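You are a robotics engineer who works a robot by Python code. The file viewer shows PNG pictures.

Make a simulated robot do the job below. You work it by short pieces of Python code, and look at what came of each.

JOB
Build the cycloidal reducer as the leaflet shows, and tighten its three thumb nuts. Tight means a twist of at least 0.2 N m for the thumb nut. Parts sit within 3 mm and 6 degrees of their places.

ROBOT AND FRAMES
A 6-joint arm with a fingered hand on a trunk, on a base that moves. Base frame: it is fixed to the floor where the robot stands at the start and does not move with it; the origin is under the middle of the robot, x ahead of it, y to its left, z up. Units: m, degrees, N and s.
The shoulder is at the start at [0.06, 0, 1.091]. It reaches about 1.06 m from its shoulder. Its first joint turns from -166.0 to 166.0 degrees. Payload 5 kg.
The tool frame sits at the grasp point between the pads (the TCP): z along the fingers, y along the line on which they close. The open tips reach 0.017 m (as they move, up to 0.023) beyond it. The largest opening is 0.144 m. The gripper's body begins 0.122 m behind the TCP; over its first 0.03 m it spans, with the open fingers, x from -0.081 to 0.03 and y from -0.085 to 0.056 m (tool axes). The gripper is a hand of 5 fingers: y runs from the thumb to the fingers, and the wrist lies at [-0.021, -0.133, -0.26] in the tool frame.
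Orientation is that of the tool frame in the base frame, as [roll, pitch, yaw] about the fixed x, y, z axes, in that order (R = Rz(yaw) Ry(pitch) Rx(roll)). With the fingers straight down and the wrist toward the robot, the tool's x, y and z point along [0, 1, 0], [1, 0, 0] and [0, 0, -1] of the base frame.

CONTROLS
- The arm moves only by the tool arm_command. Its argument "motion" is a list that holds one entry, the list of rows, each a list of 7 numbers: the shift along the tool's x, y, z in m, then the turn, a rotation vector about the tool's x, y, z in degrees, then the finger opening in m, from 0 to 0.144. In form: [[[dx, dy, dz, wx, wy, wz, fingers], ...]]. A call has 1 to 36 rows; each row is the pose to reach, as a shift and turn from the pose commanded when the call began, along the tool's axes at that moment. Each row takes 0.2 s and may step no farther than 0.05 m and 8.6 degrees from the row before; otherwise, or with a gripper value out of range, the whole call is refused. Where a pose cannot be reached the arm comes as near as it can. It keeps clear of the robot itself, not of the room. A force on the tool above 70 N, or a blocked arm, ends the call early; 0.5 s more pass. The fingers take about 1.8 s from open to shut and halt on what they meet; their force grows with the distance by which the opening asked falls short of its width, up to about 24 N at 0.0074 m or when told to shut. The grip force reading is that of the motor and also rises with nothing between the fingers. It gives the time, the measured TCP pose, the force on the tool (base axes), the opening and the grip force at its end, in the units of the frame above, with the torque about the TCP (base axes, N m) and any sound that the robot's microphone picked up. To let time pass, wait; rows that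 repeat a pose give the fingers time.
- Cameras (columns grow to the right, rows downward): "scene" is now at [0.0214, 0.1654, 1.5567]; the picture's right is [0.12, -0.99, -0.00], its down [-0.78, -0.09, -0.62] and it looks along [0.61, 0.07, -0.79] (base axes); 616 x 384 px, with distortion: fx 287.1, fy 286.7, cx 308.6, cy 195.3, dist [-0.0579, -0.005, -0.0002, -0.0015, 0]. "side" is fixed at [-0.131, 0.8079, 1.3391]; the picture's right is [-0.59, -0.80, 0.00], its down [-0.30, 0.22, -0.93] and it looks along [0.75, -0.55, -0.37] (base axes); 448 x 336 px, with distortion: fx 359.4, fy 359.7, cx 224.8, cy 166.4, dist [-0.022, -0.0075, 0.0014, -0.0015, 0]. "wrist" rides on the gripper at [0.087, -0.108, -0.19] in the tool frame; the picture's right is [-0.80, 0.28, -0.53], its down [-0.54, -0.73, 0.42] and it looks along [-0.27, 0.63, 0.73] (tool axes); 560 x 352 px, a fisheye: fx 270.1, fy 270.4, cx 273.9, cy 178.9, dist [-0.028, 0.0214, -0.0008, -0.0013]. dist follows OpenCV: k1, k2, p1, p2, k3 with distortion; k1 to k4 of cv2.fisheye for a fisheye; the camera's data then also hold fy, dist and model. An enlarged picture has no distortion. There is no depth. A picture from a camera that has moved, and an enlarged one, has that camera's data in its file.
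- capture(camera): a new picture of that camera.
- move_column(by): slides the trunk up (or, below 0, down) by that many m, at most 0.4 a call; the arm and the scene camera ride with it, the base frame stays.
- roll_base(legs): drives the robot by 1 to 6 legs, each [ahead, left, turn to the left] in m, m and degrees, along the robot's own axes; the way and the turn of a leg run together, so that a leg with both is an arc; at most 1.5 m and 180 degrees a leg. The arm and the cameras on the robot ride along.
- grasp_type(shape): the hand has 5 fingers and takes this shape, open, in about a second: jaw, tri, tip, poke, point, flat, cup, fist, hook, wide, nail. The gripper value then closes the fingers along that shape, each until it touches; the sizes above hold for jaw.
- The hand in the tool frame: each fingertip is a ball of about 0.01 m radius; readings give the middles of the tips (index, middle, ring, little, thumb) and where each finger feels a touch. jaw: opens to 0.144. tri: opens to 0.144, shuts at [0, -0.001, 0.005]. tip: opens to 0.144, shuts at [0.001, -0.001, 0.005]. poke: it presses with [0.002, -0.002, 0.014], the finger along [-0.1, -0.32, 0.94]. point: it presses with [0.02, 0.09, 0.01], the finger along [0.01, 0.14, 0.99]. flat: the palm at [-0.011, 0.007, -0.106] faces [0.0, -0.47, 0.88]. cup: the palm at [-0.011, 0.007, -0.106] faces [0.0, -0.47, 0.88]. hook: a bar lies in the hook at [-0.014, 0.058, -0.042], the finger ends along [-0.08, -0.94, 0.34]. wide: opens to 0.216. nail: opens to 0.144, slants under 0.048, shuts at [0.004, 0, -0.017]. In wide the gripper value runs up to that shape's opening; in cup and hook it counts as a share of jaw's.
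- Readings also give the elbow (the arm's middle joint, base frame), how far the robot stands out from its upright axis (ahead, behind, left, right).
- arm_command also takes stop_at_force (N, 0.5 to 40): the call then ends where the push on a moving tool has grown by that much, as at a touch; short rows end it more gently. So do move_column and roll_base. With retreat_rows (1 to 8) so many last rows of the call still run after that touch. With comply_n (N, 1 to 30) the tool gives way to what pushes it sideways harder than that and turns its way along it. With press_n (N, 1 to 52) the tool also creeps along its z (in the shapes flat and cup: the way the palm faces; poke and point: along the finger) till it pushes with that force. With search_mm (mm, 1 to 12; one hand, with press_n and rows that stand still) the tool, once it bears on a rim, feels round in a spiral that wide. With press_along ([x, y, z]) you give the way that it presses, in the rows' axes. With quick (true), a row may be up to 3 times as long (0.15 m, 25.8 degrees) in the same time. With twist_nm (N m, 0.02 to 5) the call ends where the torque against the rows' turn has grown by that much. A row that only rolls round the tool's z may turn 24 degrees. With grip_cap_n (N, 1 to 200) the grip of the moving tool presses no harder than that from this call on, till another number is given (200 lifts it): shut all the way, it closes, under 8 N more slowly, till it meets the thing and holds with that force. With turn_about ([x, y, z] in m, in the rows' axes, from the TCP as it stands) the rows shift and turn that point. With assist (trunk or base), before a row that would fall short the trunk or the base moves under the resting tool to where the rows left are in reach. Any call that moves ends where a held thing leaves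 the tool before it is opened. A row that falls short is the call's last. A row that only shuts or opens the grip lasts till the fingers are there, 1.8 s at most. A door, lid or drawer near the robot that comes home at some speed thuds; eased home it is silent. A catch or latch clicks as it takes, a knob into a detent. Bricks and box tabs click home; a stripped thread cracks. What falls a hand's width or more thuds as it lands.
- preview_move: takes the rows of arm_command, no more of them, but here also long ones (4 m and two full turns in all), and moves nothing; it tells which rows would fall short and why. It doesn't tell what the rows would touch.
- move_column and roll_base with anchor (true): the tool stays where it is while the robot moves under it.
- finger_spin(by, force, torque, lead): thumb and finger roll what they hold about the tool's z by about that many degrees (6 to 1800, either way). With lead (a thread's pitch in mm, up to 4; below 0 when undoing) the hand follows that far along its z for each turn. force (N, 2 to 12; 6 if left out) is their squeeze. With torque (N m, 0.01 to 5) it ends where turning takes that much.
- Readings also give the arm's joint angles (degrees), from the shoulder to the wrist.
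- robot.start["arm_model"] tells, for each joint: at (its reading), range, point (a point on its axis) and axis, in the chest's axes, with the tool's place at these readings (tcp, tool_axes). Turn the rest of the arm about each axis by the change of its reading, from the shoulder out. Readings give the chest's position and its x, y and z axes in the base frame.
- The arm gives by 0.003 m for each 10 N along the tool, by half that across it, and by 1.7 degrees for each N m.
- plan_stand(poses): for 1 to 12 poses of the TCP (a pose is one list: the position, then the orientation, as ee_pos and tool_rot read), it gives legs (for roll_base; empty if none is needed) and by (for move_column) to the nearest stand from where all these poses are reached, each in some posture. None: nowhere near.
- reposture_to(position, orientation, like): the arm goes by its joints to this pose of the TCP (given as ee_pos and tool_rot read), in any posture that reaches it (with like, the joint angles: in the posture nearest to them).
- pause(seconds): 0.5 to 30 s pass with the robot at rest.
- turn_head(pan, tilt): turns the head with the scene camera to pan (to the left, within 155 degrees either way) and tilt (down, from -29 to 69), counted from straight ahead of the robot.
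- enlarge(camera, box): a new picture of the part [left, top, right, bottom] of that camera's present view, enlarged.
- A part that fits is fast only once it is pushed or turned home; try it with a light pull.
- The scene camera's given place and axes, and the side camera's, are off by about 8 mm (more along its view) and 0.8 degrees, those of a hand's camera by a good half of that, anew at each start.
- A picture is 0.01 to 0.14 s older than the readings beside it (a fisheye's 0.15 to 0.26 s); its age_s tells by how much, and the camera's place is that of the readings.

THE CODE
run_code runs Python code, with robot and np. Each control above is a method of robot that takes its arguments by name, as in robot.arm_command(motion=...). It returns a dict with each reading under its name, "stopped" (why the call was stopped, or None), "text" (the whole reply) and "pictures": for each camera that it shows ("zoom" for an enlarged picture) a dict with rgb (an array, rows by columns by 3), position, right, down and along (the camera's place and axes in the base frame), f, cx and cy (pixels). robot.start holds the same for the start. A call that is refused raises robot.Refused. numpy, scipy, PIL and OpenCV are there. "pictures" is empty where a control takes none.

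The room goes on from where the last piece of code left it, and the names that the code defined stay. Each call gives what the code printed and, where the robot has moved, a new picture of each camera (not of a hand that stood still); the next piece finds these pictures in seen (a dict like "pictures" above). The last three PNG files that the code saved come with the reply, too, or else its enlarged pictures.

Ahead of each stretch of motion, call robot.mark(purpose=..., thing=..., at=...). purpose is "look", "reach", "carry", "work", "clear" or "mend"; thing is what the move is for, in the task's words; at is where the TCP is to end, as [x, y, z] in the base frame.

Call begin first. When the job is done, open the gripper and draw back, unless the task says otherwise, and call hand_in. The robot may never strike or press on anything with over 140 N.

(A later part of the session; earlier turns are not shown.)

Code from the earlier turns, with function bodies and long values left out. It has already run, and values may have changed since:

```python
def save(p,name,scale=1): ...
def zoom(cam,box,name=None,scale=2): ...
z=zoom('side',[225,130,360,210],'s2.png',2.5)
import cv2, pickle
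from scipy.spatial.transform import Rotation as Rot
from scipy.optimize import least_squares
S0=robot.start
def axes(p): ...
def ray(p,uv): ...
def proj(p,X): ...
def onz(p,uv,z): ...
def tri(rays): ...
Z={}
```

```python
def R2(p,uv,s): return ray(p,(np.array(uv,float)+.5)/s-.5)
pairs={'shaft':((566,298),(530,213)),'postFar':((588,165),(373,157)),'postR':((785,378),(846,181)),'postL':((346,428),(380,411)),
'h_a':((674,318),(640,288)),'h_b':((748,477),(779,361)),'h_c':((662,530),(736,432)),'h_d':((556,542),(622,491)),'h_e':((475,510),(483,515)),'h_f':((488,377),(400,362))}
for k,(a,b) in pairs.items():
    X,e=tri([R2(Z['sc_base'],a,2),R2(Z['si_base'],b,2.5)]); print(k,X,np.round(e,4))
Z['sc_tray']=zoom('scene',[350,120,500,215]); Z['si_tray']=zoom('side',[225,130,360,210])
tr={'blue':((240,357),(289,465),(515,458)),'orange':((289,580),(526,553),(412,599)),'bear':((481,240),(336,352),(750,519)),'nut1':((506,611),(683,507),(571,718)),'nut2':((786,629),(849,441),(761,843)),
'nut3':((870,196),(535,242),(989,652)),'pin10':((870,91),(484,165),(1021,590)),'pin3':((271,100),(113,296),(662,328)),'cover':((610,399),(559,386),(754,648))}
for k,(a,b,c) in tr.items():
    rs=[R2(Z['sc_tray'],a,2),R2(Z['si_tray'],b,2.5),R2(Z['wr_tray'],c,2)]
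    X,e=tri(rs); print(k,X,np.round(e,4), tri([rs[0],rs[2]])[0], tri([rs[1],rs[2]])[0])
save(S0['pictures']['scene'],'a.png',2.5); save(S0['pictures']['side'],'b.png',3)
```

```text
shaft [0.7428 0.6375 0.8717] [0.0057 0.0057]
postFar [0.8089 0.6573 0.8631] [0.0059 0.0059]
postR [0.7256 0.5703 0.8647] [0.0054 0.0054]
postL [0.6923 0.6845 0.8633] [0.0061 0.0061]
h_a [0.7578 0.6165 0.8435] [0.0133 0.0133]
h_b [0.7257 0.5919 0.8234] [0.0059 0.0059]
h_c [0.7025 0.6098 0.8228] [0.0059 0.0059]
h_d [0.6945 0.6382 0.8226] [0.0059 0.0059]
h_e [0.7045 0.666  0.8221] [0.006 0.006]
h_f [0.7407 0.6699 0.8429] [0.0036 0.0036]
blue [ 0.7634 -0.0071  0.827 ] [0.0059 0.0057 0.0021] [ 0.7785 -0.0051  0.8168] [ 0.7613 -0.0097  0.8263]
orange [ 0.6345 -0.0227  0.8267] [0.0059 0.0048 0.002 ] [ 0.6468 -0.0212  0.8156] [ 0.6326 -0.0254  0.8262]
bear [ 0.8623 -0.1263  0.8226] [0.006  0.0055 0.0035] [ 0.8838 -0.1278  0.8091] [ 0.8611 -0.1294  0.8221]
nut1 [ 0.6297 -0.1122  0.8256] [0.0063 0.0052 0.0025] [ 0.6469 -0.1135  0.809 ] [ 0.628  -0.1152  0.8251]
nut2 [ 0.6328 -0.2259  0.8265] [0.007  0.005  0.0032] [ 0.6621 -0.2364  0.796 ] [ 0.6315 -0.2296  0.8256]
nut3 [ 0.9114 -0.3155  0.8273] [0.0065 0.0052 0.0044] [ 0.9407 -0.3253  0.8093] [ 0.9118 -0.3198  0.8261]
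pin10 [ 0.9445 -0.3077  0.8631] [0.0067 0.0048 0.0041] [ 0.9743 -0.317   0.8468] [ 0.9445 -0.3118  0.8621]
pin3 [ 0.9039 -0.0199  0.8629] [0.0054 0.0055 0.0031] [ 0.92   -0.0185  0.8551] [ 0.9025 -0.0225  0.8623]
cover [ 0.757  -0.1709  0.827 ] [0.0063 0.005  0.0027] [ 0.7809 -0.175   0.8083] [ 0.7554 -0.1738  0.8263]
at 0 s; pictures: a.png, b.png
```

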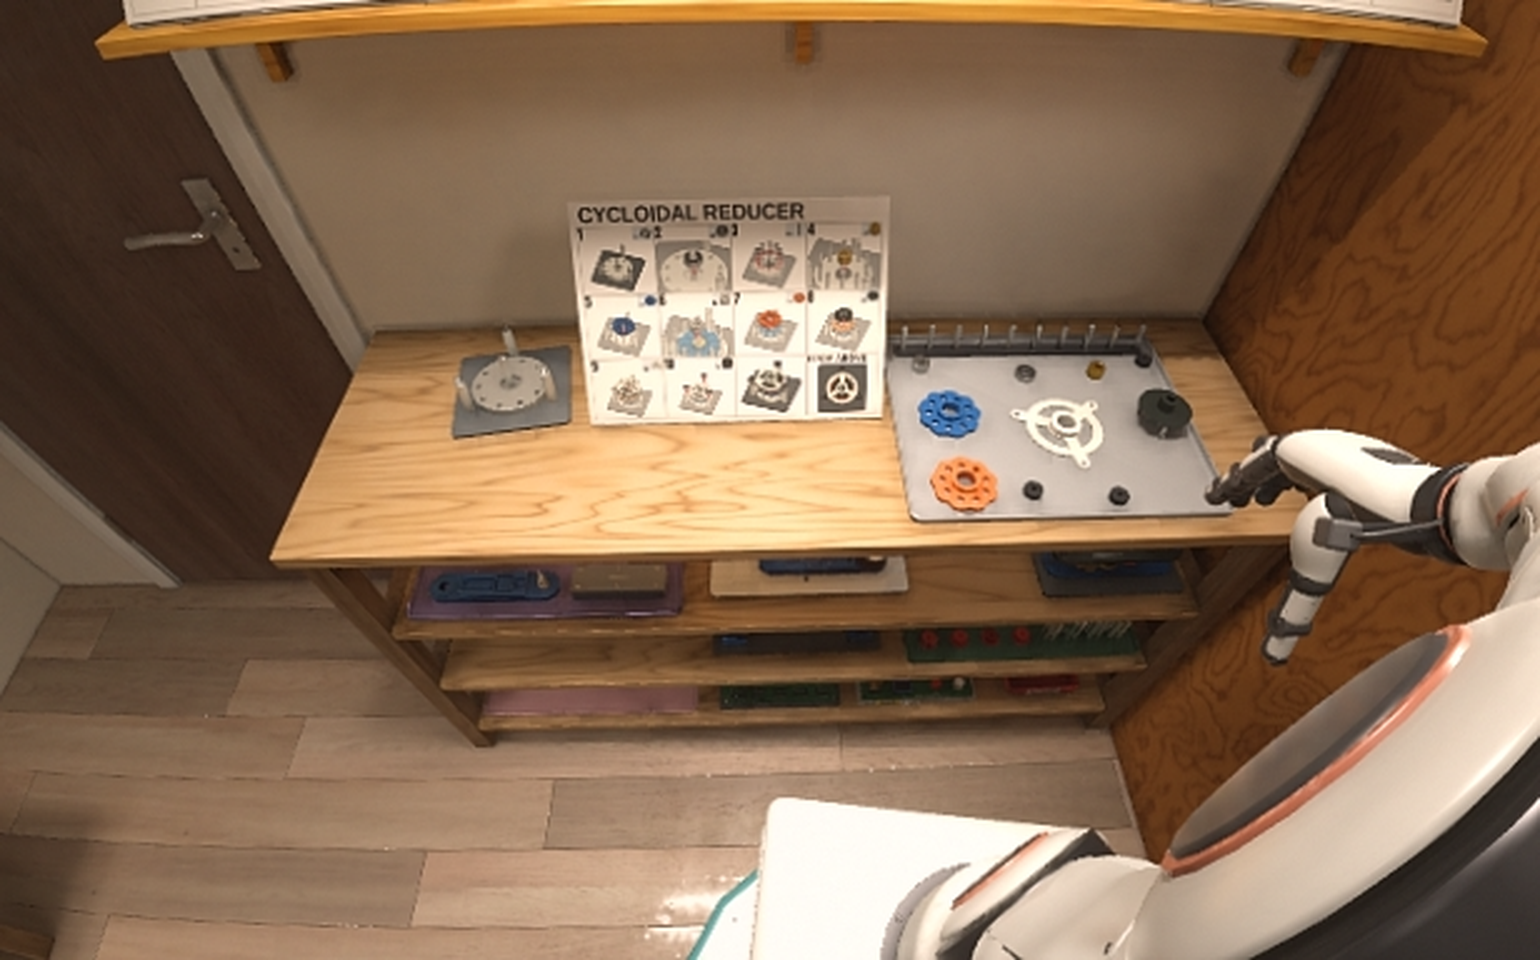

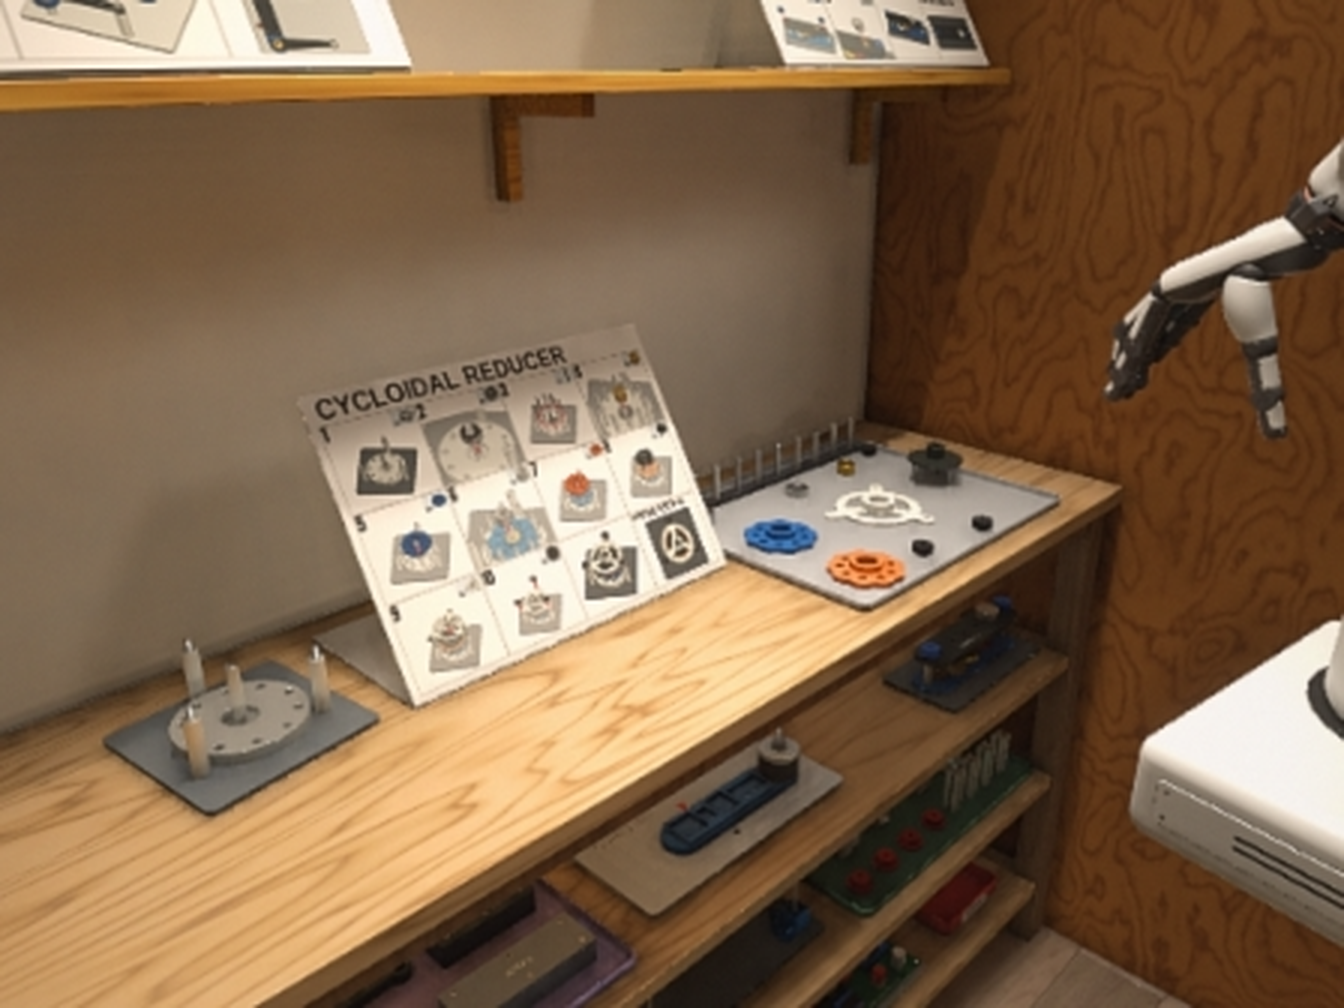

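```python
def rayfull(p,uv,s=1):
    uv=(np.array(uv,float)+.5)/s-.5
    K=np.array([[p['f'],0,p['cx']],[0,p['fy'],p['cy']],[0,0,1]])
    if p['model']=='fisheye': n=cv2.fisheye.undistortPoints(uv.reshape(1,1,2),K,np.array(p['dist']))[0,0]
    else: n=cv2.undistortPoints(uv.reshape(1,1,2),K,np.array(p['dist']))[0,0]
    d=axes(p)@np.r_[n,1]; return np.array(p['position']),d/np.linalg.norm(d)
sc=S0['pictures']['scene']; si=S0['pictures']['side']
for k,(a,b) in {'leafTL':((569,203),(298,398)),'leafTR':((889,196),(633,324)),'leafBL':((591,424),(414,707)),'leafBR':((883,419),(725,565)),'shelfR_top':((1486,37),(1009,70)),'shelfR_bot':((1480,55),(1009,84)),'brk_mid_bot':((803,62),(511,200)),'brk_R_bot':((1299,74),(861,163)),'corner':((1203,318),(866,423))}.items():
    X,e=tri([rayfull(sc,a,2.5),rayfull(si,b,3)]); print(k,X,np.round(e,4))
def fz(p,uv,s,z):
    o,d=rayfull(p,uv,s); return o+d*(z-o[2])/d[2]
for k,a in {'FL':(272,557),'FR':(1285,535),'BL':(374,331),'BR':(1203,319)}.items(): print(k,fz(sc,a,2.5,0.81))
print('shelfL',fz(sc,(97,42),2.5,1.34),fz(sc,(800,3),2.5,1.34),fz(sc,(1486,37),2.5,1.34))
print('white box',tri([rayfull(sc,(770,802),2.5),rayfull(si,(1142,745),3)]))
def pose(p,yaw): return [float(x) for x in p]+[180,0,90+yaw]
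for yaw in (0,7,30,-30):
  print(yaw,robot.plan_stand(poses=[pose([.74,.637,.84],yaw),pose([.81,.657,.87],yaw),pose([.945,-.31,.85],yaw),pose([.63,-.226,.82],yaw),pose([.63,-.02,.82],yaw)])['text'])
```

```text
leafTL [0.8347 0.5234 1.0669] [0.004 0.004]
leafTR [0.89   0.1164 1.0717] [0.0042 0.0042]
leafBL [0.6856 0.5026 0.8097] [0.0061 0.0061]
leafBR [0.7459 0.0909 0.8115] [0.0037 0.0037]
shelfR_top [ 0.8253 -0.4437  1.3466] [0.0018 0.0018]
shelfR_bot [ 0.8262 -0.4483  1.3289] [0.0014 0.0014]
brk_mid_bot [0.941  0.2368 1.2122] [0.0016 0.0016]
brk_R_bot [ 1.0225 -0.382   1.218 ] [0.0006 0.0006]
corner [ 1.0448 -0.4439  0.8098] [0.0083 0.0083]
FL [0.4217 0.8509 0.81  ]
FR [ 0.6088 -0.4394  0.81  ]
BL [0.8572 0.9235 0.81  ]
BR [ 1.0549 -0.4444  0.81  ]
shelfL [0.6476 0.8771 1.34  ] [0.736  0.2254 1.34  ] [ 0.8571 -0.4665  1.34  ]
white box (array([0.1804, 0.1853, 0.915 ]), [np.float64(0.004531308523244083), np.float64(0.00453130852324406)])
0 legs: None
by: None
7 legs: None
by: None
30 legs: None
by: None
-30 legs: None
by: None
at 0 s; pictures: scene, wrist, side
```

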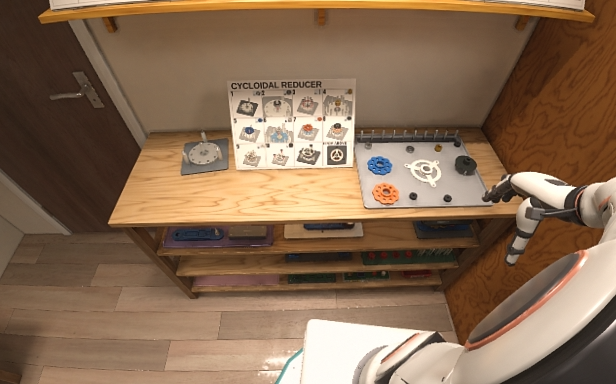

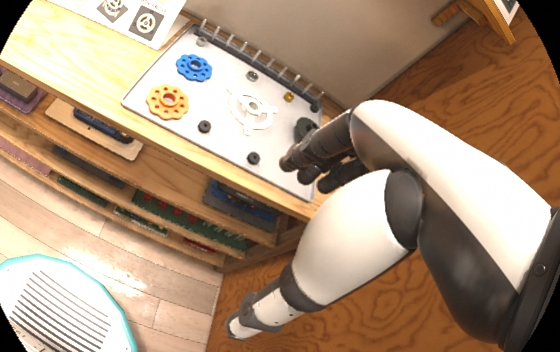

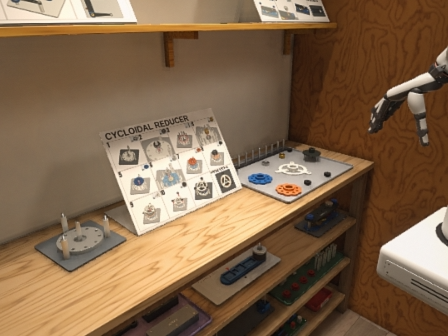

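```python
AM=S0['arm_model']
JI=[0,1,3,4,5,6]
def fk(q,full=False):
    # q: 7 readings in degrees, chest frame
    R=np.eye(3);t=np.zeros(3);pts=[]
    for i in JI:
        a=np.array(AM['axis'][i]);a=a/np.linalg.norm(a);p=np.array(AM['point'][i])
        pts.append(R@p+t)
        Ri=Rot.from_rotvec(a*np.radians(q[i]-AM['at'][i])).as_matrix()
        t=R@(p-Ri@p)+t;R=R@Ri
    P=R@np.array(AM['tcp'])+t;RT=R@np.array(AM['tool_axes']).T
    return (P,RT,np.array(pts)) if full else (P,RT)
lo=np.array([AM['range'][i][0] for i in JI]);hi=np.array([AM['range'][i][1] for i in JI])
def q7(x): return np.array([x[0],x[1],0,x[2],x[3],x[4],x[5]])
def Rz(a): return Rot.from_euler('z',a,degrees=True).as_matrix()
def Rdown(yaw): return Rot.from_euler('xyz',[180,0,90+yaw],degrees=True).as_matrix()
def ik(P,R,stand,q0=None):
    x,y,h,zc=stand
    Pc=Rz(-h)@(np.array(P)-[x,y,zc]);Rc=Rz(-h)@R
    q0=np.array(AM['at'] if q0 is None else q0)[JI]
    def f(x):
        p,r=fk(q7(x)); return np.r_[(p-Pc)*1000,np.degrees(Rot.from_matrix(r@Rc.T).as_rotvec())*5]
    s=least_squares(f,np.clip(q0,lo+.1,hi-.1),bounds=(lo,hi))
    return q7(s.x),np.linalg.norm(s.fun)
TA=8.25
U=np.array([np.cos(np.radians(TA)),np.sin(np.radians(TA)),0]);V=np.array([-U[1],U[0],0])
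def uvz(u,v,z): return U*u+V*v+np.array([0,0,z])
def touv(P): return np.array([P@U,P@V,P[2]])
for k,P in {'base':[.7428,.6375,.85],'far':[.81,.657,.87],'pin10':[.945,-.31,.85],'pin1':[.892,.06,.85],'nut2':[.63,-.226,.82],'orange':[.634,-.02,.82]}.items():
    print(k,touv(np.array(P)))
    for yaw in (-60,-40,-20,0,20,40,60,90):
        s=uvz(.18,.04,0)
        q,e=ik(P,Rdown(TA+yaw),(s[0],s[1],TA,1.09)); print('  ',yaw,np.round(q),round(e,1))
T0={}
for i,b in enumerate([[350,120,450,183],[400,120,500,183],[350,155,450,218],[400,155,500,218],[155,120,255,183]]): T0['sc%d'%i]=zoom('scene',b)
for i,b in enumerate([[225,130,300,186],[275,130,350,186],[230,160,305,216],[285,150,360,206],[42,210,117,266]]): T0['si%d'%i]=zoom('side',b)
for i,b in enumerate([[160,10,250,100],[130,60,220,150],[215,40,305,130],[255,70,345,160],[190,100,280,190]]): T0['wr%d'%i]=zoom('wrist',b)
save(T0['sc0'],'a.png',2);save(T0['sc1'],'b.png',2);save(T0['wr2'],'c.png',2)
```

```text
base [0.8266 0.5243 0.85  ]
   -60 [-51.  60.   0.  55. 164. -89. -31.] 53.5
   -40 [-50.  60.   0.  53. 164. -84. -51.] 6.5
   -20 [-48.  53.   0.  66. 154. -64. -70.] 0.0
   0 [-46.  47.   0.  77. 147. -44. -91.] 0.0
   20 [ -42.   44.    0.   82.  152.  -27. -123.] 0.0
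   40 [-37.  44.   0.  82.   0.  20. -12.] 0.0
   60 [-34.  47.   0.  77.  28.  31. -63.] 0.0
   90 [-30.  56.   0.  60.  25.  61. -99.] 0.0
far [0.8959 0.534  0.87  ]
   -60 [-48.  67.   0.  40. 164. -92. -36.] 69.1
   -40 [-47.  68.   0.  37. 164. -87. -57.] 25.6
   -20 [-45.  63.   0.  44. 162. -72. -80.] 0.0
   0 [ -42.   55.    0.   58.  157.  -50. -103.] 0.0
   20 [ -39.   52.    0.   65.  164.  -34. -134.] 4.1
   40 [-35.  52.   0.  64.  -1.  32. -19.] 0.0
   60 [-31.  57.   0.  56.  17.  43. -58.] 0.0
   90 [-28.  81.   0.  12.  10.  85. -93.] 0.4
pin10 [ 0.8907 -0.4424  0.85  ]
   -60 [  34.   52.    0.   67.  157.  -35. -121.] 0.0
   -40 [ 38.  51.   0.  69. -10.  27.  -2.] 0.0
   -20 [ 41.  54.   0.  64.  17.  35. -49.] 0.0
   0 [ 44.  61.   0.  51.  22.  53. -79.] 0.0
   20 [ 46.  77.   0.  22.  13.  81. -99.] 0.0
   40 [  46.   82.    0.   12.    8.   96. -119.] 30.4
   60 [  45.   82.    0.   12.    2.  106. -140.] 62.4
   90 [  43.   81.    0.   12.  -13.  120. -172.] 102.6
pin1 [ 0.8914 -0.0686  0.85  ]
   -60 [  0.  35.   0.  97. 139. -47. -68.] 0.0
   -40 [  4.  32.   0. 103. 130. -29. -88.] 0.0
   -20 [   9.   30.    0.  106.  143.  -12. -128.] 0.0
   0 [ 14.  31.   0. 104.  40.  14. -58.] 0.0
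   20 [ 18.  35.   0.  98.  46.  32. -91.] 0.0
   40 [  21.   40.    0.   89.   37.   50. -109.] 0.0
   60 [  21.   47.    0.   77.   25.   69. -125.] 0.0
   90 [  20.   59.    0.   55.    5.   99. -150.] 0.0
nut2 [ 0.5911 -0.3141  0.82  ]
   -60 [ 43.  16.   0. 136.  59. -14. -38.] 0.0
   -40 [  50.   16.    0.  135.  137.   11. -151.] 0.0
   -20 [  56.   19.    0.  130.   85.   24. -128.] 0.0
   0 [  60.   23.    0.  123.   60.   39. -130.] 0.0
   20 [  61.   28.    0.  115.   41.   54. -138.] 0.0
   40 [  60.   33.    0.  106.   26.   68. -149.] 0.0
   60 [  58.   38.    0.   97.   12.   81. -161.] 0.0
   90 [  50.   42.    0.   89.   -7.   92. -172.] 34.7
orange [ 0.6246 -0.1108  0.82  ]
   -60 [  9.   9.   0. 146.  99. -32. -37.] 0.0
   -40 [ 17.   7.   0. 147.  67. -18. -38.] 11.8
   -20 [ 27.   7.   0. 147. -20. -12.  20.] 11.3
   0 [  34.    9.    0.  146.  101.   24. -143.] 0.0
   20 [  39.   13.    0.  139.   70.   37. -140.] 0.0
   40 [  40.   18.    0.  131.   49.   49. -145.] 0.0
   60 [  39.   23.    0.  123.   32.   61. -153.] 0.0
   90 [  35.   30.    0.  112.   11.   78. -168.] 0.0
at 0 s; pictures: a.png, b.png, c.png
```

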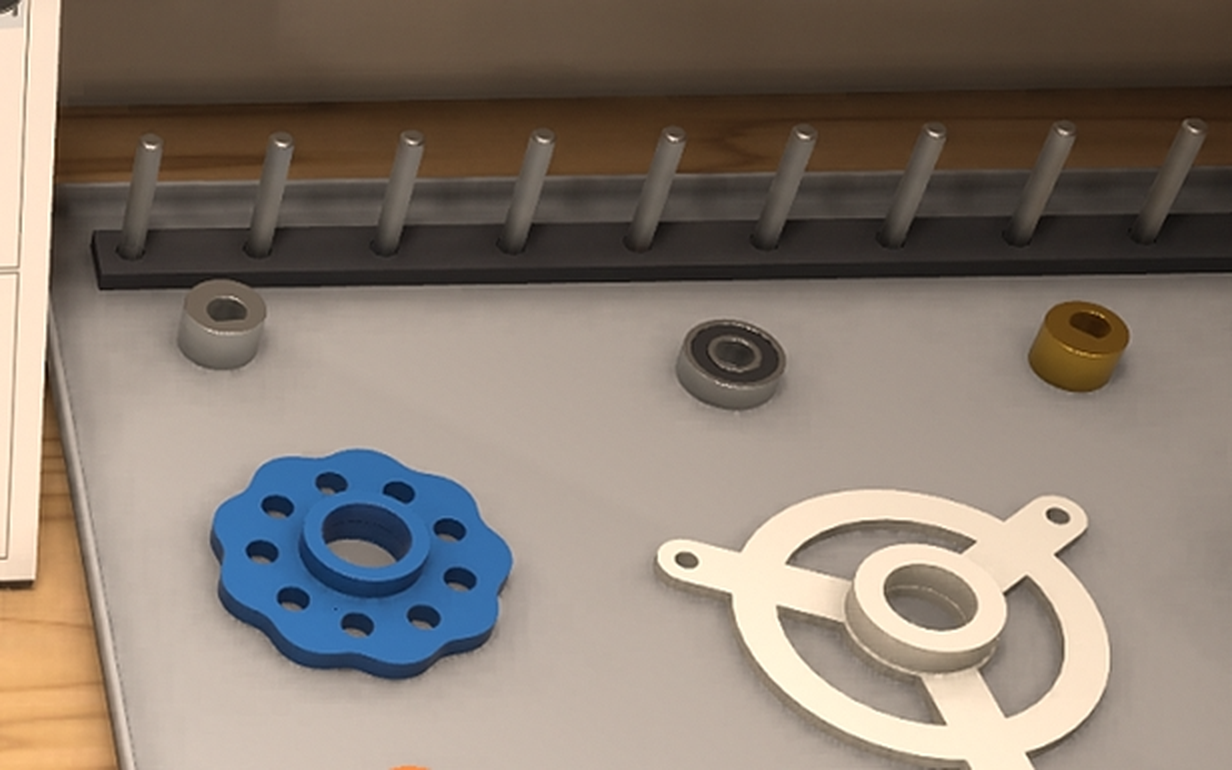

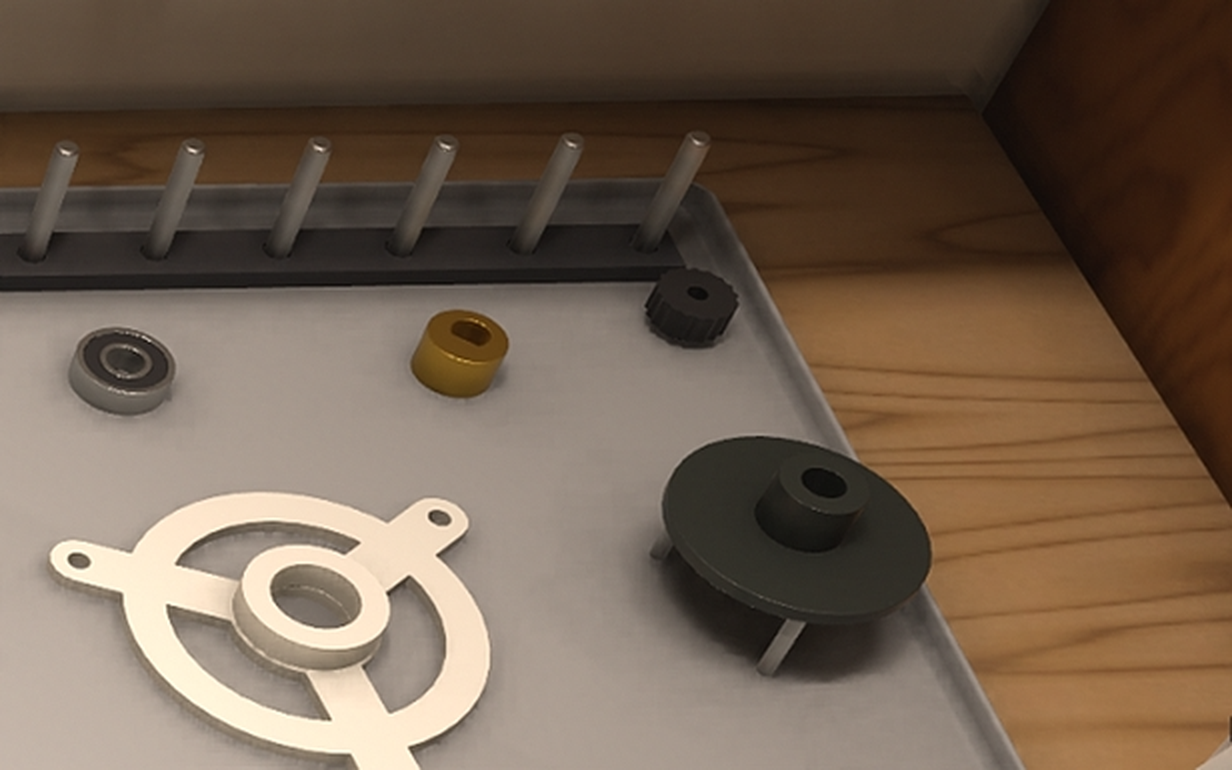

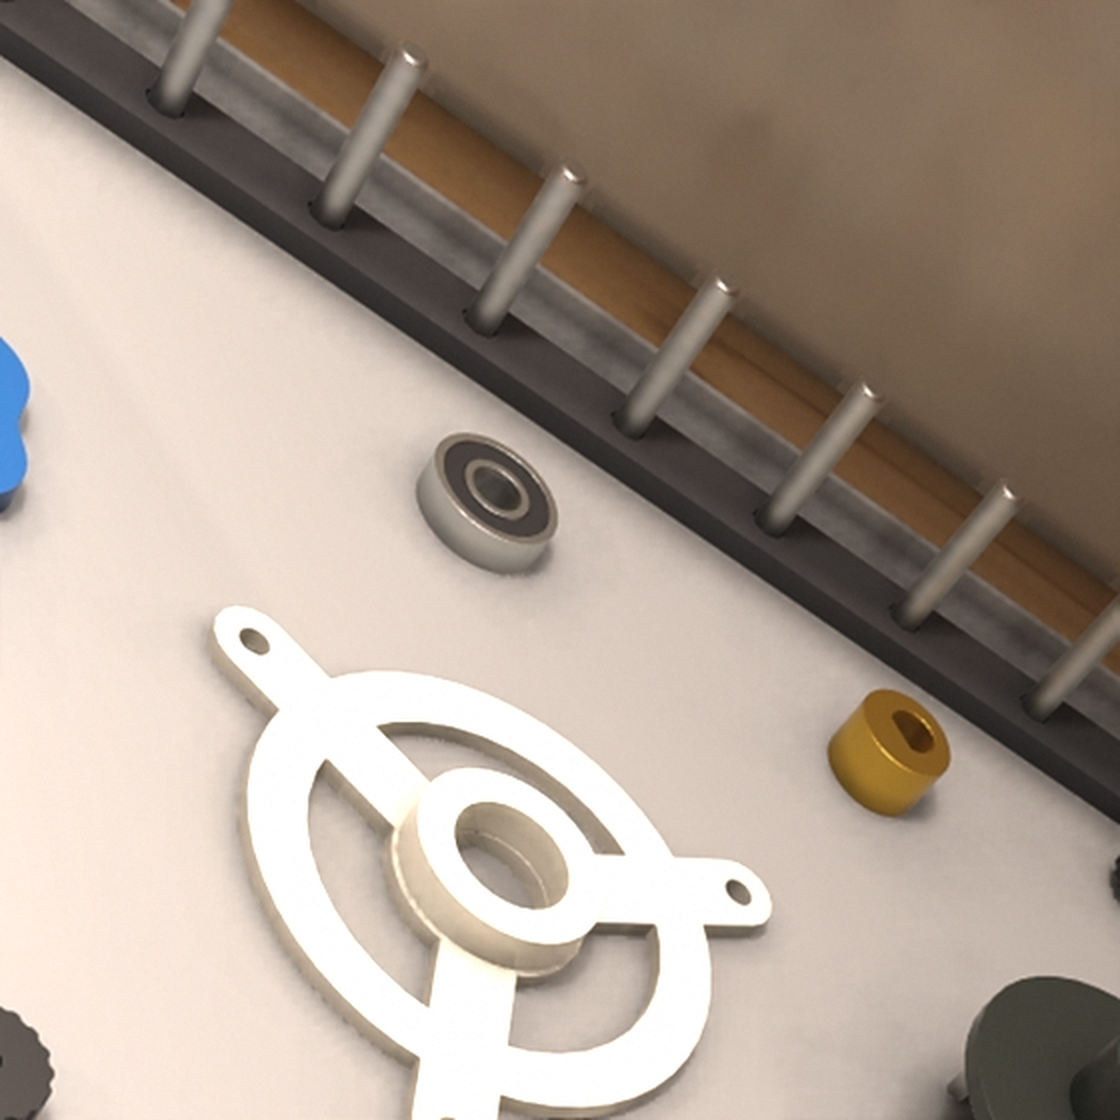

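```python
PTS={'base':[.7428,.6375,.85],'baseHi':[.7428,.6375,.95],'far':[.81,.657,.88],'pin10':[.945,-.31,.85],'pin10Hi':[.945,-.31,.92],'pin1':[.892,.06,.85],'mid':list(uvz(.66,.2,.95)),'nut2':[.63,-.226,.82],'orange':[.634,-.02,.82]}
for zc in (1.0,0.92,0.85):
  print('ZC',zc)
  s=uvz(.185,.06,0)
  for k,P in PTS.items():
    out=[]
    for yaw in (-40,-20,0,20,40,60,80):
        az=np.degrees(np.arctan2(P[1]-s[1],P[0]-s[0]-.06))-TA
        q,e=ik(P,Rdown(TA+yaw),(s[0],s[1],TA,zc),[-az,30,0,90,0,45,-45]); out.append('%d:(%d %d %d %d)%s'%(yaw,q[3],q[4],q[5],q[6],'' if e<.5 else 'X'))
    print('  ',k,' '.join(out))
for k,(a,b) in {'legR_foot':((1100,729),(1035,940)),'sh1R':((1197,612),(1068,660)),'sh2R':((1144,660),(1048,780)),'sh3R':((1104,702),(1034,885))}.items():
    X,e=tri([rayfull(sc,a,2.5),rayfull(si,b,3)]); print(k,touv(X),np.round(e,4))
print(touv(fz(sc,(487,746),2.5,0)),touv(fz(sc,(1100,729),2.5,0)))
```

```text
ZC 1.0
   base -40:(53 -65 91 71) -20:(69 -59 69 67) 0:(79 -51 49 56) 20:(83 -34 33 31) 40:(83 -2 28 -15) 60:(78 20 39 -58) 80:(68 22 57 -86)
   baseHi -40:(43 -69 104 58) -20:(61 -59 80 55) 0:(72 -48 60 43) 20:(77 -31 46 19) 40:(77 -7 42 -16) 60:(71 10 51 -53) 80:(60 14 68 -81)
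   far -40:(11 -72 110 47)X -20:(46 -58 78 52) 0:(59 -46 57 41) 20:(65 -28 43 16) 40:(64 -3 41 -21) 60:(56 11 52 -57) 80:(39 12 73 -83)
   pin10 -40:(62 -10 38 -8) -20:(57 9 46 -47) 0:(42 13 65 -76) 20:(11 7 92 -97)X 40:(11 5 101 -119)X 60:(11 0 111 -140)X 80:(11 -10 121 -162)X
   pin10Hi -40:(57 -13 47 -11) -20:(51 3 55 -46) 0:(33 7 75 -73) 20:(11 5 95 -96)X 40:(11 4 105 -118)X 60:(11 -1 115 -139)X 80:(11 -11 126 -163)X
   pin1 -40:(101 -50 34 56) -20:(103 -21 21 16) 0:(101 20 25 -44) 20:(95 31 40 -81) 40:(85 27 59 -103) 60:(73 18 78 -122) 80:(58 5 99 -141)
   mid -40:(125 -61 71 75) -20:(131 -54 54 59) 0:(134 -35 38 30) 20:(134 0 33 -19) 40:(131 22 43 -66) 60:(125 25 58 -96) 80:(117 20 74 -119)
   nut2 -40:(131 42 12 -59) -20:(126 51 30 -96) 0:(119 41 47 -114) 20:(110 29 63 -130) 40:(101 17 79 -144) 60:(92 4 93 -160) 80:(85 -7 102 -171)X
   orange -40:(146 -60 15 66)X -20:(146 43 10 -56) 0:(142 55 28 -99) 20:(136 45 45 -118) 40:(128 33 60 -133) 60:(120 21 73 -147) 80:(112 8 85 -161)
ZC 0.92
   base -40:(46 -68 101 61) -20:(63 -59 77 58) 0:(73 -49 58 45) 20:(78 -31 43 21) 40:(78 -6 39 -16) 60:(73 11 48 -54) 80:(62 15 66 -82)
   baseHi -40:(20 -80 123 38) -20:(50 -62 91 44) 0:(62 -48 71 33) 20:(68 -31 58 11) 40:(68 -11 54 -19) 60:(62 3 63 -52) 80:(49 7 80 -79)
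   far -40:(11 -74 114 42)X -20:(34 -60 89 41) 0:(51 -46 67 32) 20:(58 -28 54 9) 40:(56 -8 52 -23) 60:(48 4 63 -55) 80:(22 4 87 -80)
   pin10 -40:(56 -13 49 -11) -20:(49 2 56 -46) 0:(31 6 76 -73) 20:(11 4 96 -96)X 40:(11 3 105 -117)X 60:(11 -1 116 -139)X 80:(11 -12 127 -163)X
   pin10Hi -40:(46 -16 60 -15) -20:(38 -3 69 -46) 0:(11 -1 91 -72)X 20:(11 3 99 -94)X 40:(11 2 108 -116)X 60:(11 -2 119 -139)X 80:(11 -13 130 -163)X
   pin1 -40:(96 -44 44 43) -20:(98 -19 33 8) 0:(96 9 35 -38) 20:(90 21 49 -74) 40:(80 20 68 -98) 60:(68 12 87 -119) 80:(51 0 109 -140)
   mid -40:(117 -61 82 63) -20:(122 -51 65 46) 0:(125 -33 51 19) 20:(125 -6 47 -21) 40:(122 11 55 -61) 60:(117 17 69 -91) 80:(109 13 85 -115)
   nut2 -40:(126 15 24 -36) -20:(122 32 39 -79) 0:(115 30 56 -105) 20:(106 22 72 -124) 40:(97 11 88 -142) 60:(88 0 103 -160) 80:(83 -12 111 -171)X
   orange -40:(142 -35 28 33) -20:(141 10 25 -30) 0:(137 32 38 -79) 20:(131 31 55 -106) 40:(124 24 70 -126) 60:(116 14 84 -143) 80:(108 2 96 -159)
ZC 0.85
   base -40:(33 -74 114 48) -20:(55 -60 87 48) 0:(66 -48 67 37) 20:(72 -31 53 14) 40:(71 -9 50 -18) 60:(66 5 58 -52) 80:(54 9 75 -79)
   baseHi -40:(11 -86 131 28)X -20:(32 -67 106 30) 0:(49 -50 83 23) 20:(56 -33 70 4) 40:(56 -15 67 -22) 60:(49 -3 75 -52) 80:(30 0 95 -78)
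   far -40:(11 -76 116 38)X -20:(11 -66 106 25)X 0:(39 -48 79 22) 20:(47 -30 66 3) 40:(45 -12 64 -25) 60:(33 -2 76 -54) 80:(11 0 96 -79)X
   pin10 -40:(46 -16 60 -15) -20:(38 -3 69 -46) 0:(11 -1 91 -72)X 20:(11 3 99 -94)X 40:(11 2 108 -116)X 60:(11 -2 119 -139)X 80:(11 -13 130 -163)X
   pin10Hi -40:(28 -22 77 -21) -20:(11 -12 89 -48)X 0:(11 -2 93 -71)X 20:(11 2 101 -93)X 40:(11 2 110 -115)X 60:(11 -2 121 -137)X 80:(11 -13 133 -162)X
   pin1 -40:(90 -41 53 33) -20:(92 -19 43 2) 0:(90 3 46 -37) 20:(84 14 58 -70) 40:(74 14 76 -95) 60:(60 7 97 -117) 80:(41 -5 122 -141)
   mid -40:(108 -64 92 52) -20:(113 -52 75 37) 0:(116 -33 62 11) 20:(116 -11 59 -23) 40:(113 5 66 -59) 60:(108 10 79 -88) 80:(101 8 95 -113)
   nut2 -40:(121 5 36 -32) -20:(116 21 48 -72) 0:(109 22 64 -99) 20:(101 16 81 -120) 40:(92 6 97 -140) 60:(82 -5 114 -160) 80:(79 -16 120 -171)X
   orange -40:(135 -30 41 20) -20:(135 1 38 -27) 0:(131 20 49 -70) 20:(125 22 64 -99) 40:(118 17 79 -122) 60:(110 8 94 -141) 80:(103 -2 107 -159)
legR_foot [ 0.5587 -0.5791  0.0068] [0.0112 0.0112]
sh1R [ 0.5542 -0.5302  0.5594] [0.0082 0.0082]
sh2R [ 0.5643 -0.5371  0.3476] [0.0137 0.0137]
sh3R [ 0.5608 -0.5346  0.1519] [0.0152 0.0152]
[0.5727 0.7689 0.    ] [ 0.5727 -0.5822  0.    ]
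at 0 s; pictures: none, as the robot has not moved
```

```python
LOG=[]
def rec(r,show=True):
    global LAST
    LAST=r; LOG.append({k:v for k,v in r.items() if k!='pictures'})
    if show: print({k:r.get(k) for k in ('stopped','ee_pos','tool_rot','contact_force','moment','opening','grasp_force','joint angles')})
    return r
s=uvz(.19,.05,0)
tcp_end=Rz(TA)@np.array([.394,-.229,1.024])+s
robot.mark(purpose='reach',thing='bearing',at=[float(x) for x in tcp_end])
# arc leg: chord direction is half the turn
d=Rz(-TA/2)@s
print(s,d)
r=rec(robot.roll_base(legs=[[float(d[0]),float(d[1]),TA]])); print(r['text'])
```

```text
[0.1809 0.0767 0.    ] [0.1859 0.0635 0.    ]
{'stopped': None, 'ee_pos': [0.6004, -0.0892, 1.0225], 'tool_rot': [180.0, 0.0, 98.4], 'contact_force': [0.2, 0.2, -0.2], 'moment': [0.01, 0.0, 0.01], 'opening': 0.1439, 'grasp_force': 0.0, 'joint angles': [51.2, -16.1, 0.0, 134.1, 27.8, 52.4, -90.8]}
t: 1.8
ee_pos: [0.6004, -0.0892, 1.0225]
tool_rot: [180.0, 0.0, 98.4]
contact_force: [0.2, 0.2, -0.2]
moment: [0.01, 0.0, 0.01]
opening: 0.1439
grasp_force: 0.0
shape: jaw
fingertips: [[0.0095, 0.081, 0.0052], [-0.0152, 0.0825, 0.0062], [-0.0386, 0.0833, -0.0003], [-0.0612, 0.0814, -0.0254], [-0.0002, -0.0826, 0.0025]]
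joint angles: [51.2, -16.1, 0.0, 134.1, 27.8, 52.4, -90.8]
elbow: [0.1906, 0.1294, 1.4409]
trunk travel left (down, up): [-0.5, 0.09]
robot x, y, heading: [0.1788, 0.0818, 8.2]
stands out: [0.502, 0.319, 0.319, 0.319]
chest position: [0.1782, 0.0809, 1.0906]
chest axes: [[0.9893, 0.146, -0.0002], [-0.146, 0.9893, 0.0], [0.0002, 0.0, 1.0]]
head pan, tilt: [6.8, 51.7]
at 2 s; pictures: scene, wrist, side
```

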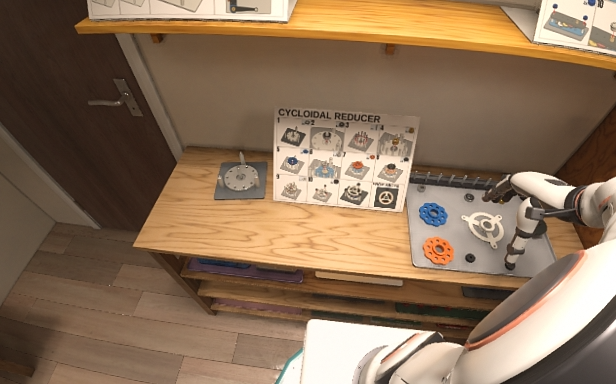

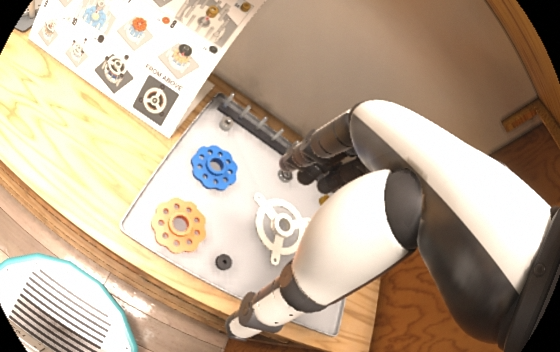

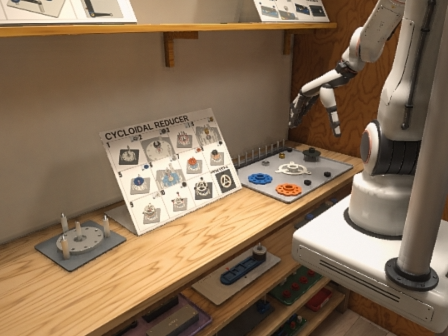

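```python
def toolR(r): return Rot.from_euler('xyz',r['tool_rot'],degrees=True).as_matrix()
def camrel(r,p):
    R=toolR(r); return R.T@(np.array(p['position'])-np.array(r['ee_pos'])),R.T@axes(p)
print(camrel(S0,S0['pictures']['wrist']))
w=robot.capture(camera='wrist'); print(w.keys()); print(camrel(LAST,w['pictures']['wrist']))
print({k:v for k,v in seen['scene'].items() if k!='rgb'})
T1={}
for i,b in enumerate([[400,160,500,223],[400,205,500,268],[190,143,290,206]]): T1['sc%d'%i]=zoom('scene',b)
for i,b in enumerate([[180,75,270,165],[140,135,230,225],[140,190,240,290],[225,145,315,235],[225,185,315,275]]): T1['wr%d'%i]=zoom('wrist',b)
robot.mark(purpose='reach',thing='bearing',at=[0.600,-0.089,0.933])
r=rec(robot.move_column(by=-0.09))
r=rec(robot.grasp_type(shape='tip')); print(r['fingertips'])
save(T1['sc2'],'a.png',2);save(T1['wr0'],'b.png',2)
```

```text
(array([ 0.0869, -0.1091, -0.1887]), array([[-0.7975, -0.5416, -0.2658],
       [ 0.284 , -0.7258,  0.6266],
       [-0.5323,  0.4242,  0.7326]]))
dict_keys(['stopped', 'text', 'taken', 'pictures'])
(array([ 0.089 , -0.1087, -0.1897]), array([[-0.796 , -0.5433, -0.2668],
       [ 0.2856, -0.7257,  0.6259],
       [-0.5337,  0.4221,  0.7328]]))
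{'position': array([0.1744, 0.2462, 1.5567]), 'right': array([ 0.2618, -0.9651, -0.0001]), 'down': array([-0.758 , -0.2056, -0.619 ]), 'along': array([ 0.5974,  0.1621, -0.7854]), 'f': 287.1, 'cx': 308.6, 'cy': 195.3, 'fy': 286.7, 'dist': array([-0.0579, -0.005 , -0.0002, -0.0015,  0.    ]), 'model': 'radial', 'age_s': 0.048}
{'stopped': None, 'ee_pos': [0.601, -0.0897, 0.934], 'tool_rot': [180.0, 0.0, 98.4], 'contact_force': [-0.4, 0.0, 0.5], 'moment': [0.01, 0.0, 0.01], 'opening': 0.1439, 'grasp_force': 0.0, 'joint angles': [51.1, -16.1, 0.0, 134.0, 27.7, 52.4, -90.6]}
{'stopped': None, 'ee_pos': [0.6008, -0.0897, 0.9338], 'tool_rot': [180.0, 0.1, 98.3], 'contact_force': [0.1, 0.1, -0.1], 'moment': [0.0, -0.01, -0.02], 'opening': 0.1398, 'grasp_force': 0.0, 'joint angles': [51.1, -16.2, 0.0, 134.1, 27.8, 52.3, -90.6]}
[[-0.0009, 0.0763, 0.0047], [-0.0125, -0.0046, -0.0598], [-0.0361, -0.011, -0.0731], [-0.0515, -0.0136, -0.0824], [-0.0002, -0.0826, 0.0025]]
at 4 s; pictures: scene, wrist, side, a.png, b.png
```

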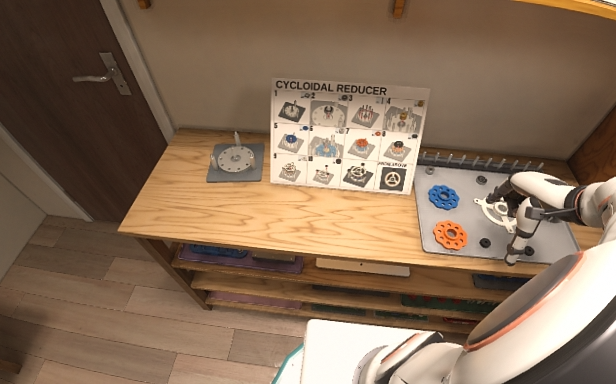

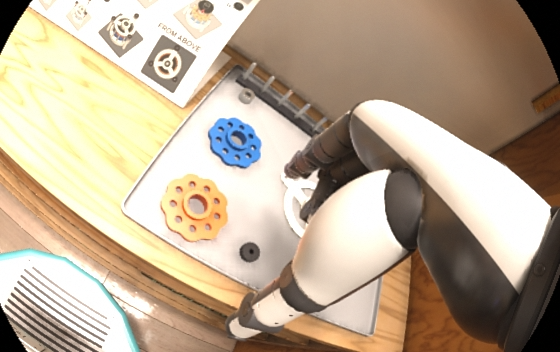

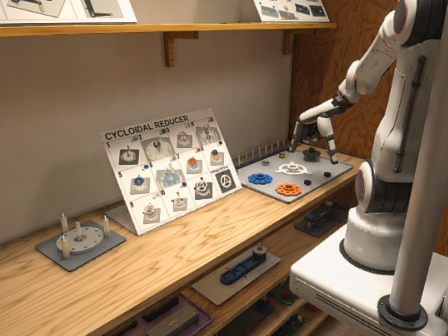

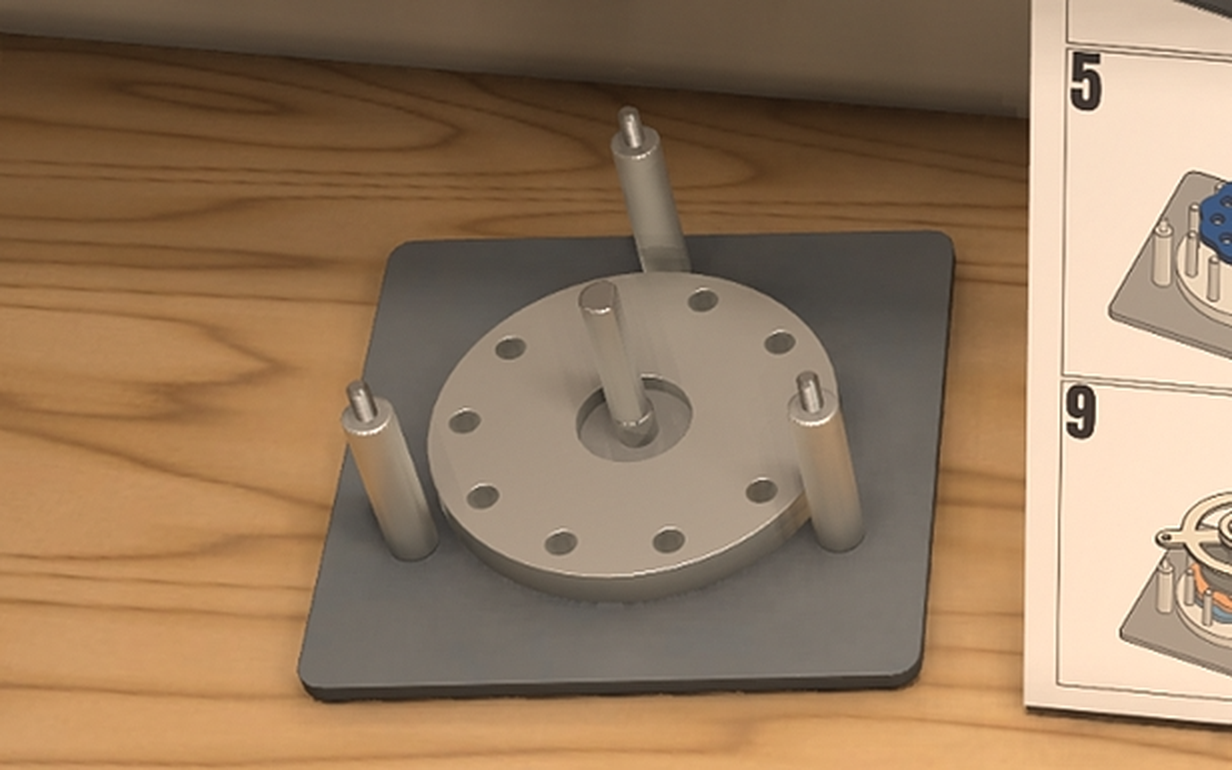

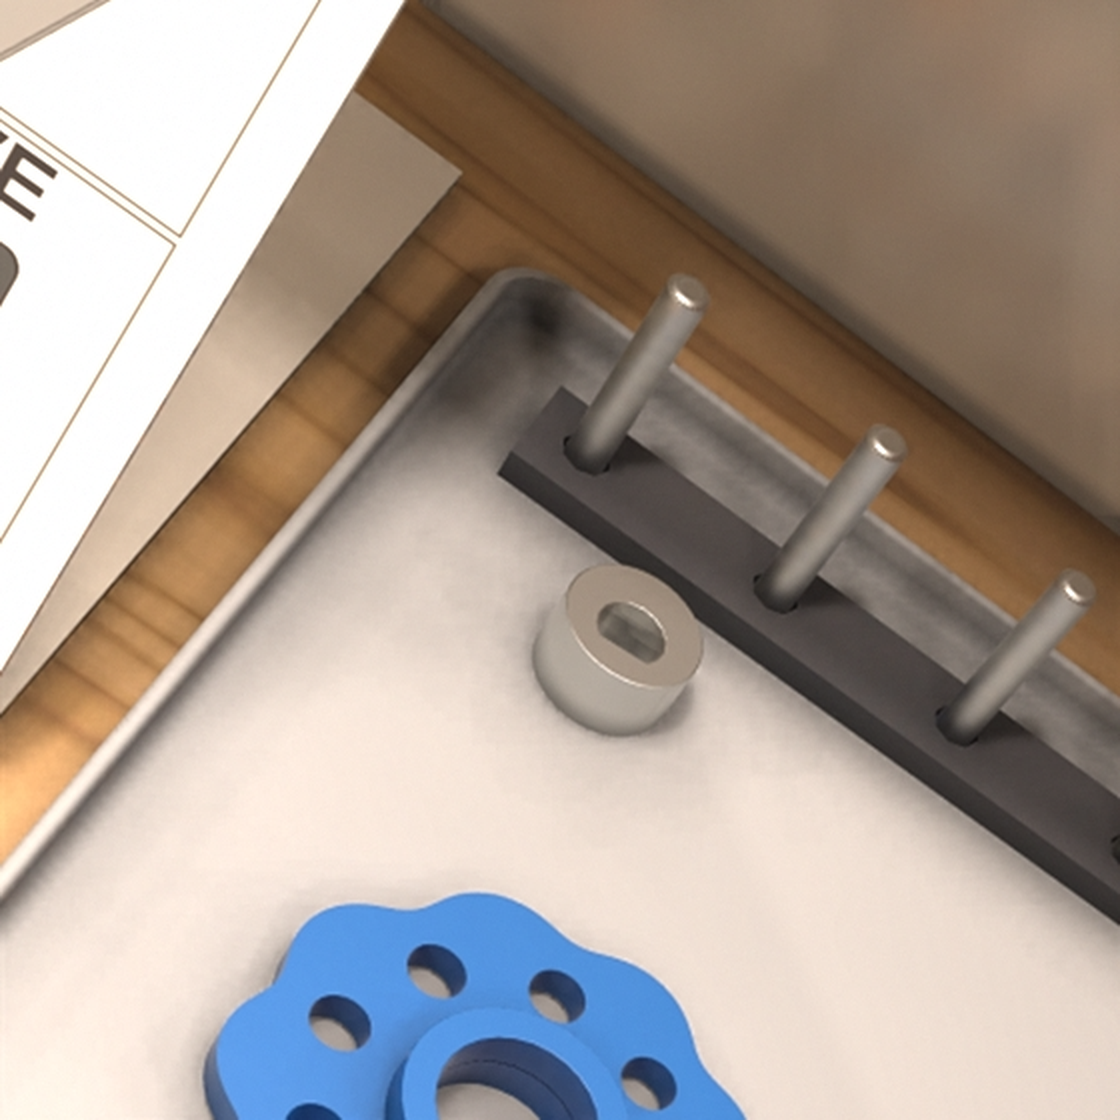

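```python
print(camrel(LAST,seen['wrist']))
T2={}
for i,b in enumerate([[412,140,512,203],[412,195,512,258],[185,122,285,185],[470,140,570,203]]): T2['sc%d'%i]=zoom('scene',b)
for i,b in enumerate([[205,45,295,135],[190,95,280,185],[150,162,240,252],[205,205,295,295],[250,75,340,165],[250,135,340,225]]): T2['wr%d'%i]=zoom('wrist',b)
z=zoom('side',[278,100,353,175],'a.png',2.5)
z=zoom('scene',[470,160,580,275],'b.png',2)
save(T2['wr5'],'c.png',2)
```

```text
(array([ 0.0885, -0.1093, -0.1894]), array([[-0.7979, -0.5411, -0.2655],
       [ 0.2837, -0.7259,  0.6266],
       [-0.5318,  0.4246,  0.7327]]))
at 4 s; pictures: a.png, b.png, c.png
```

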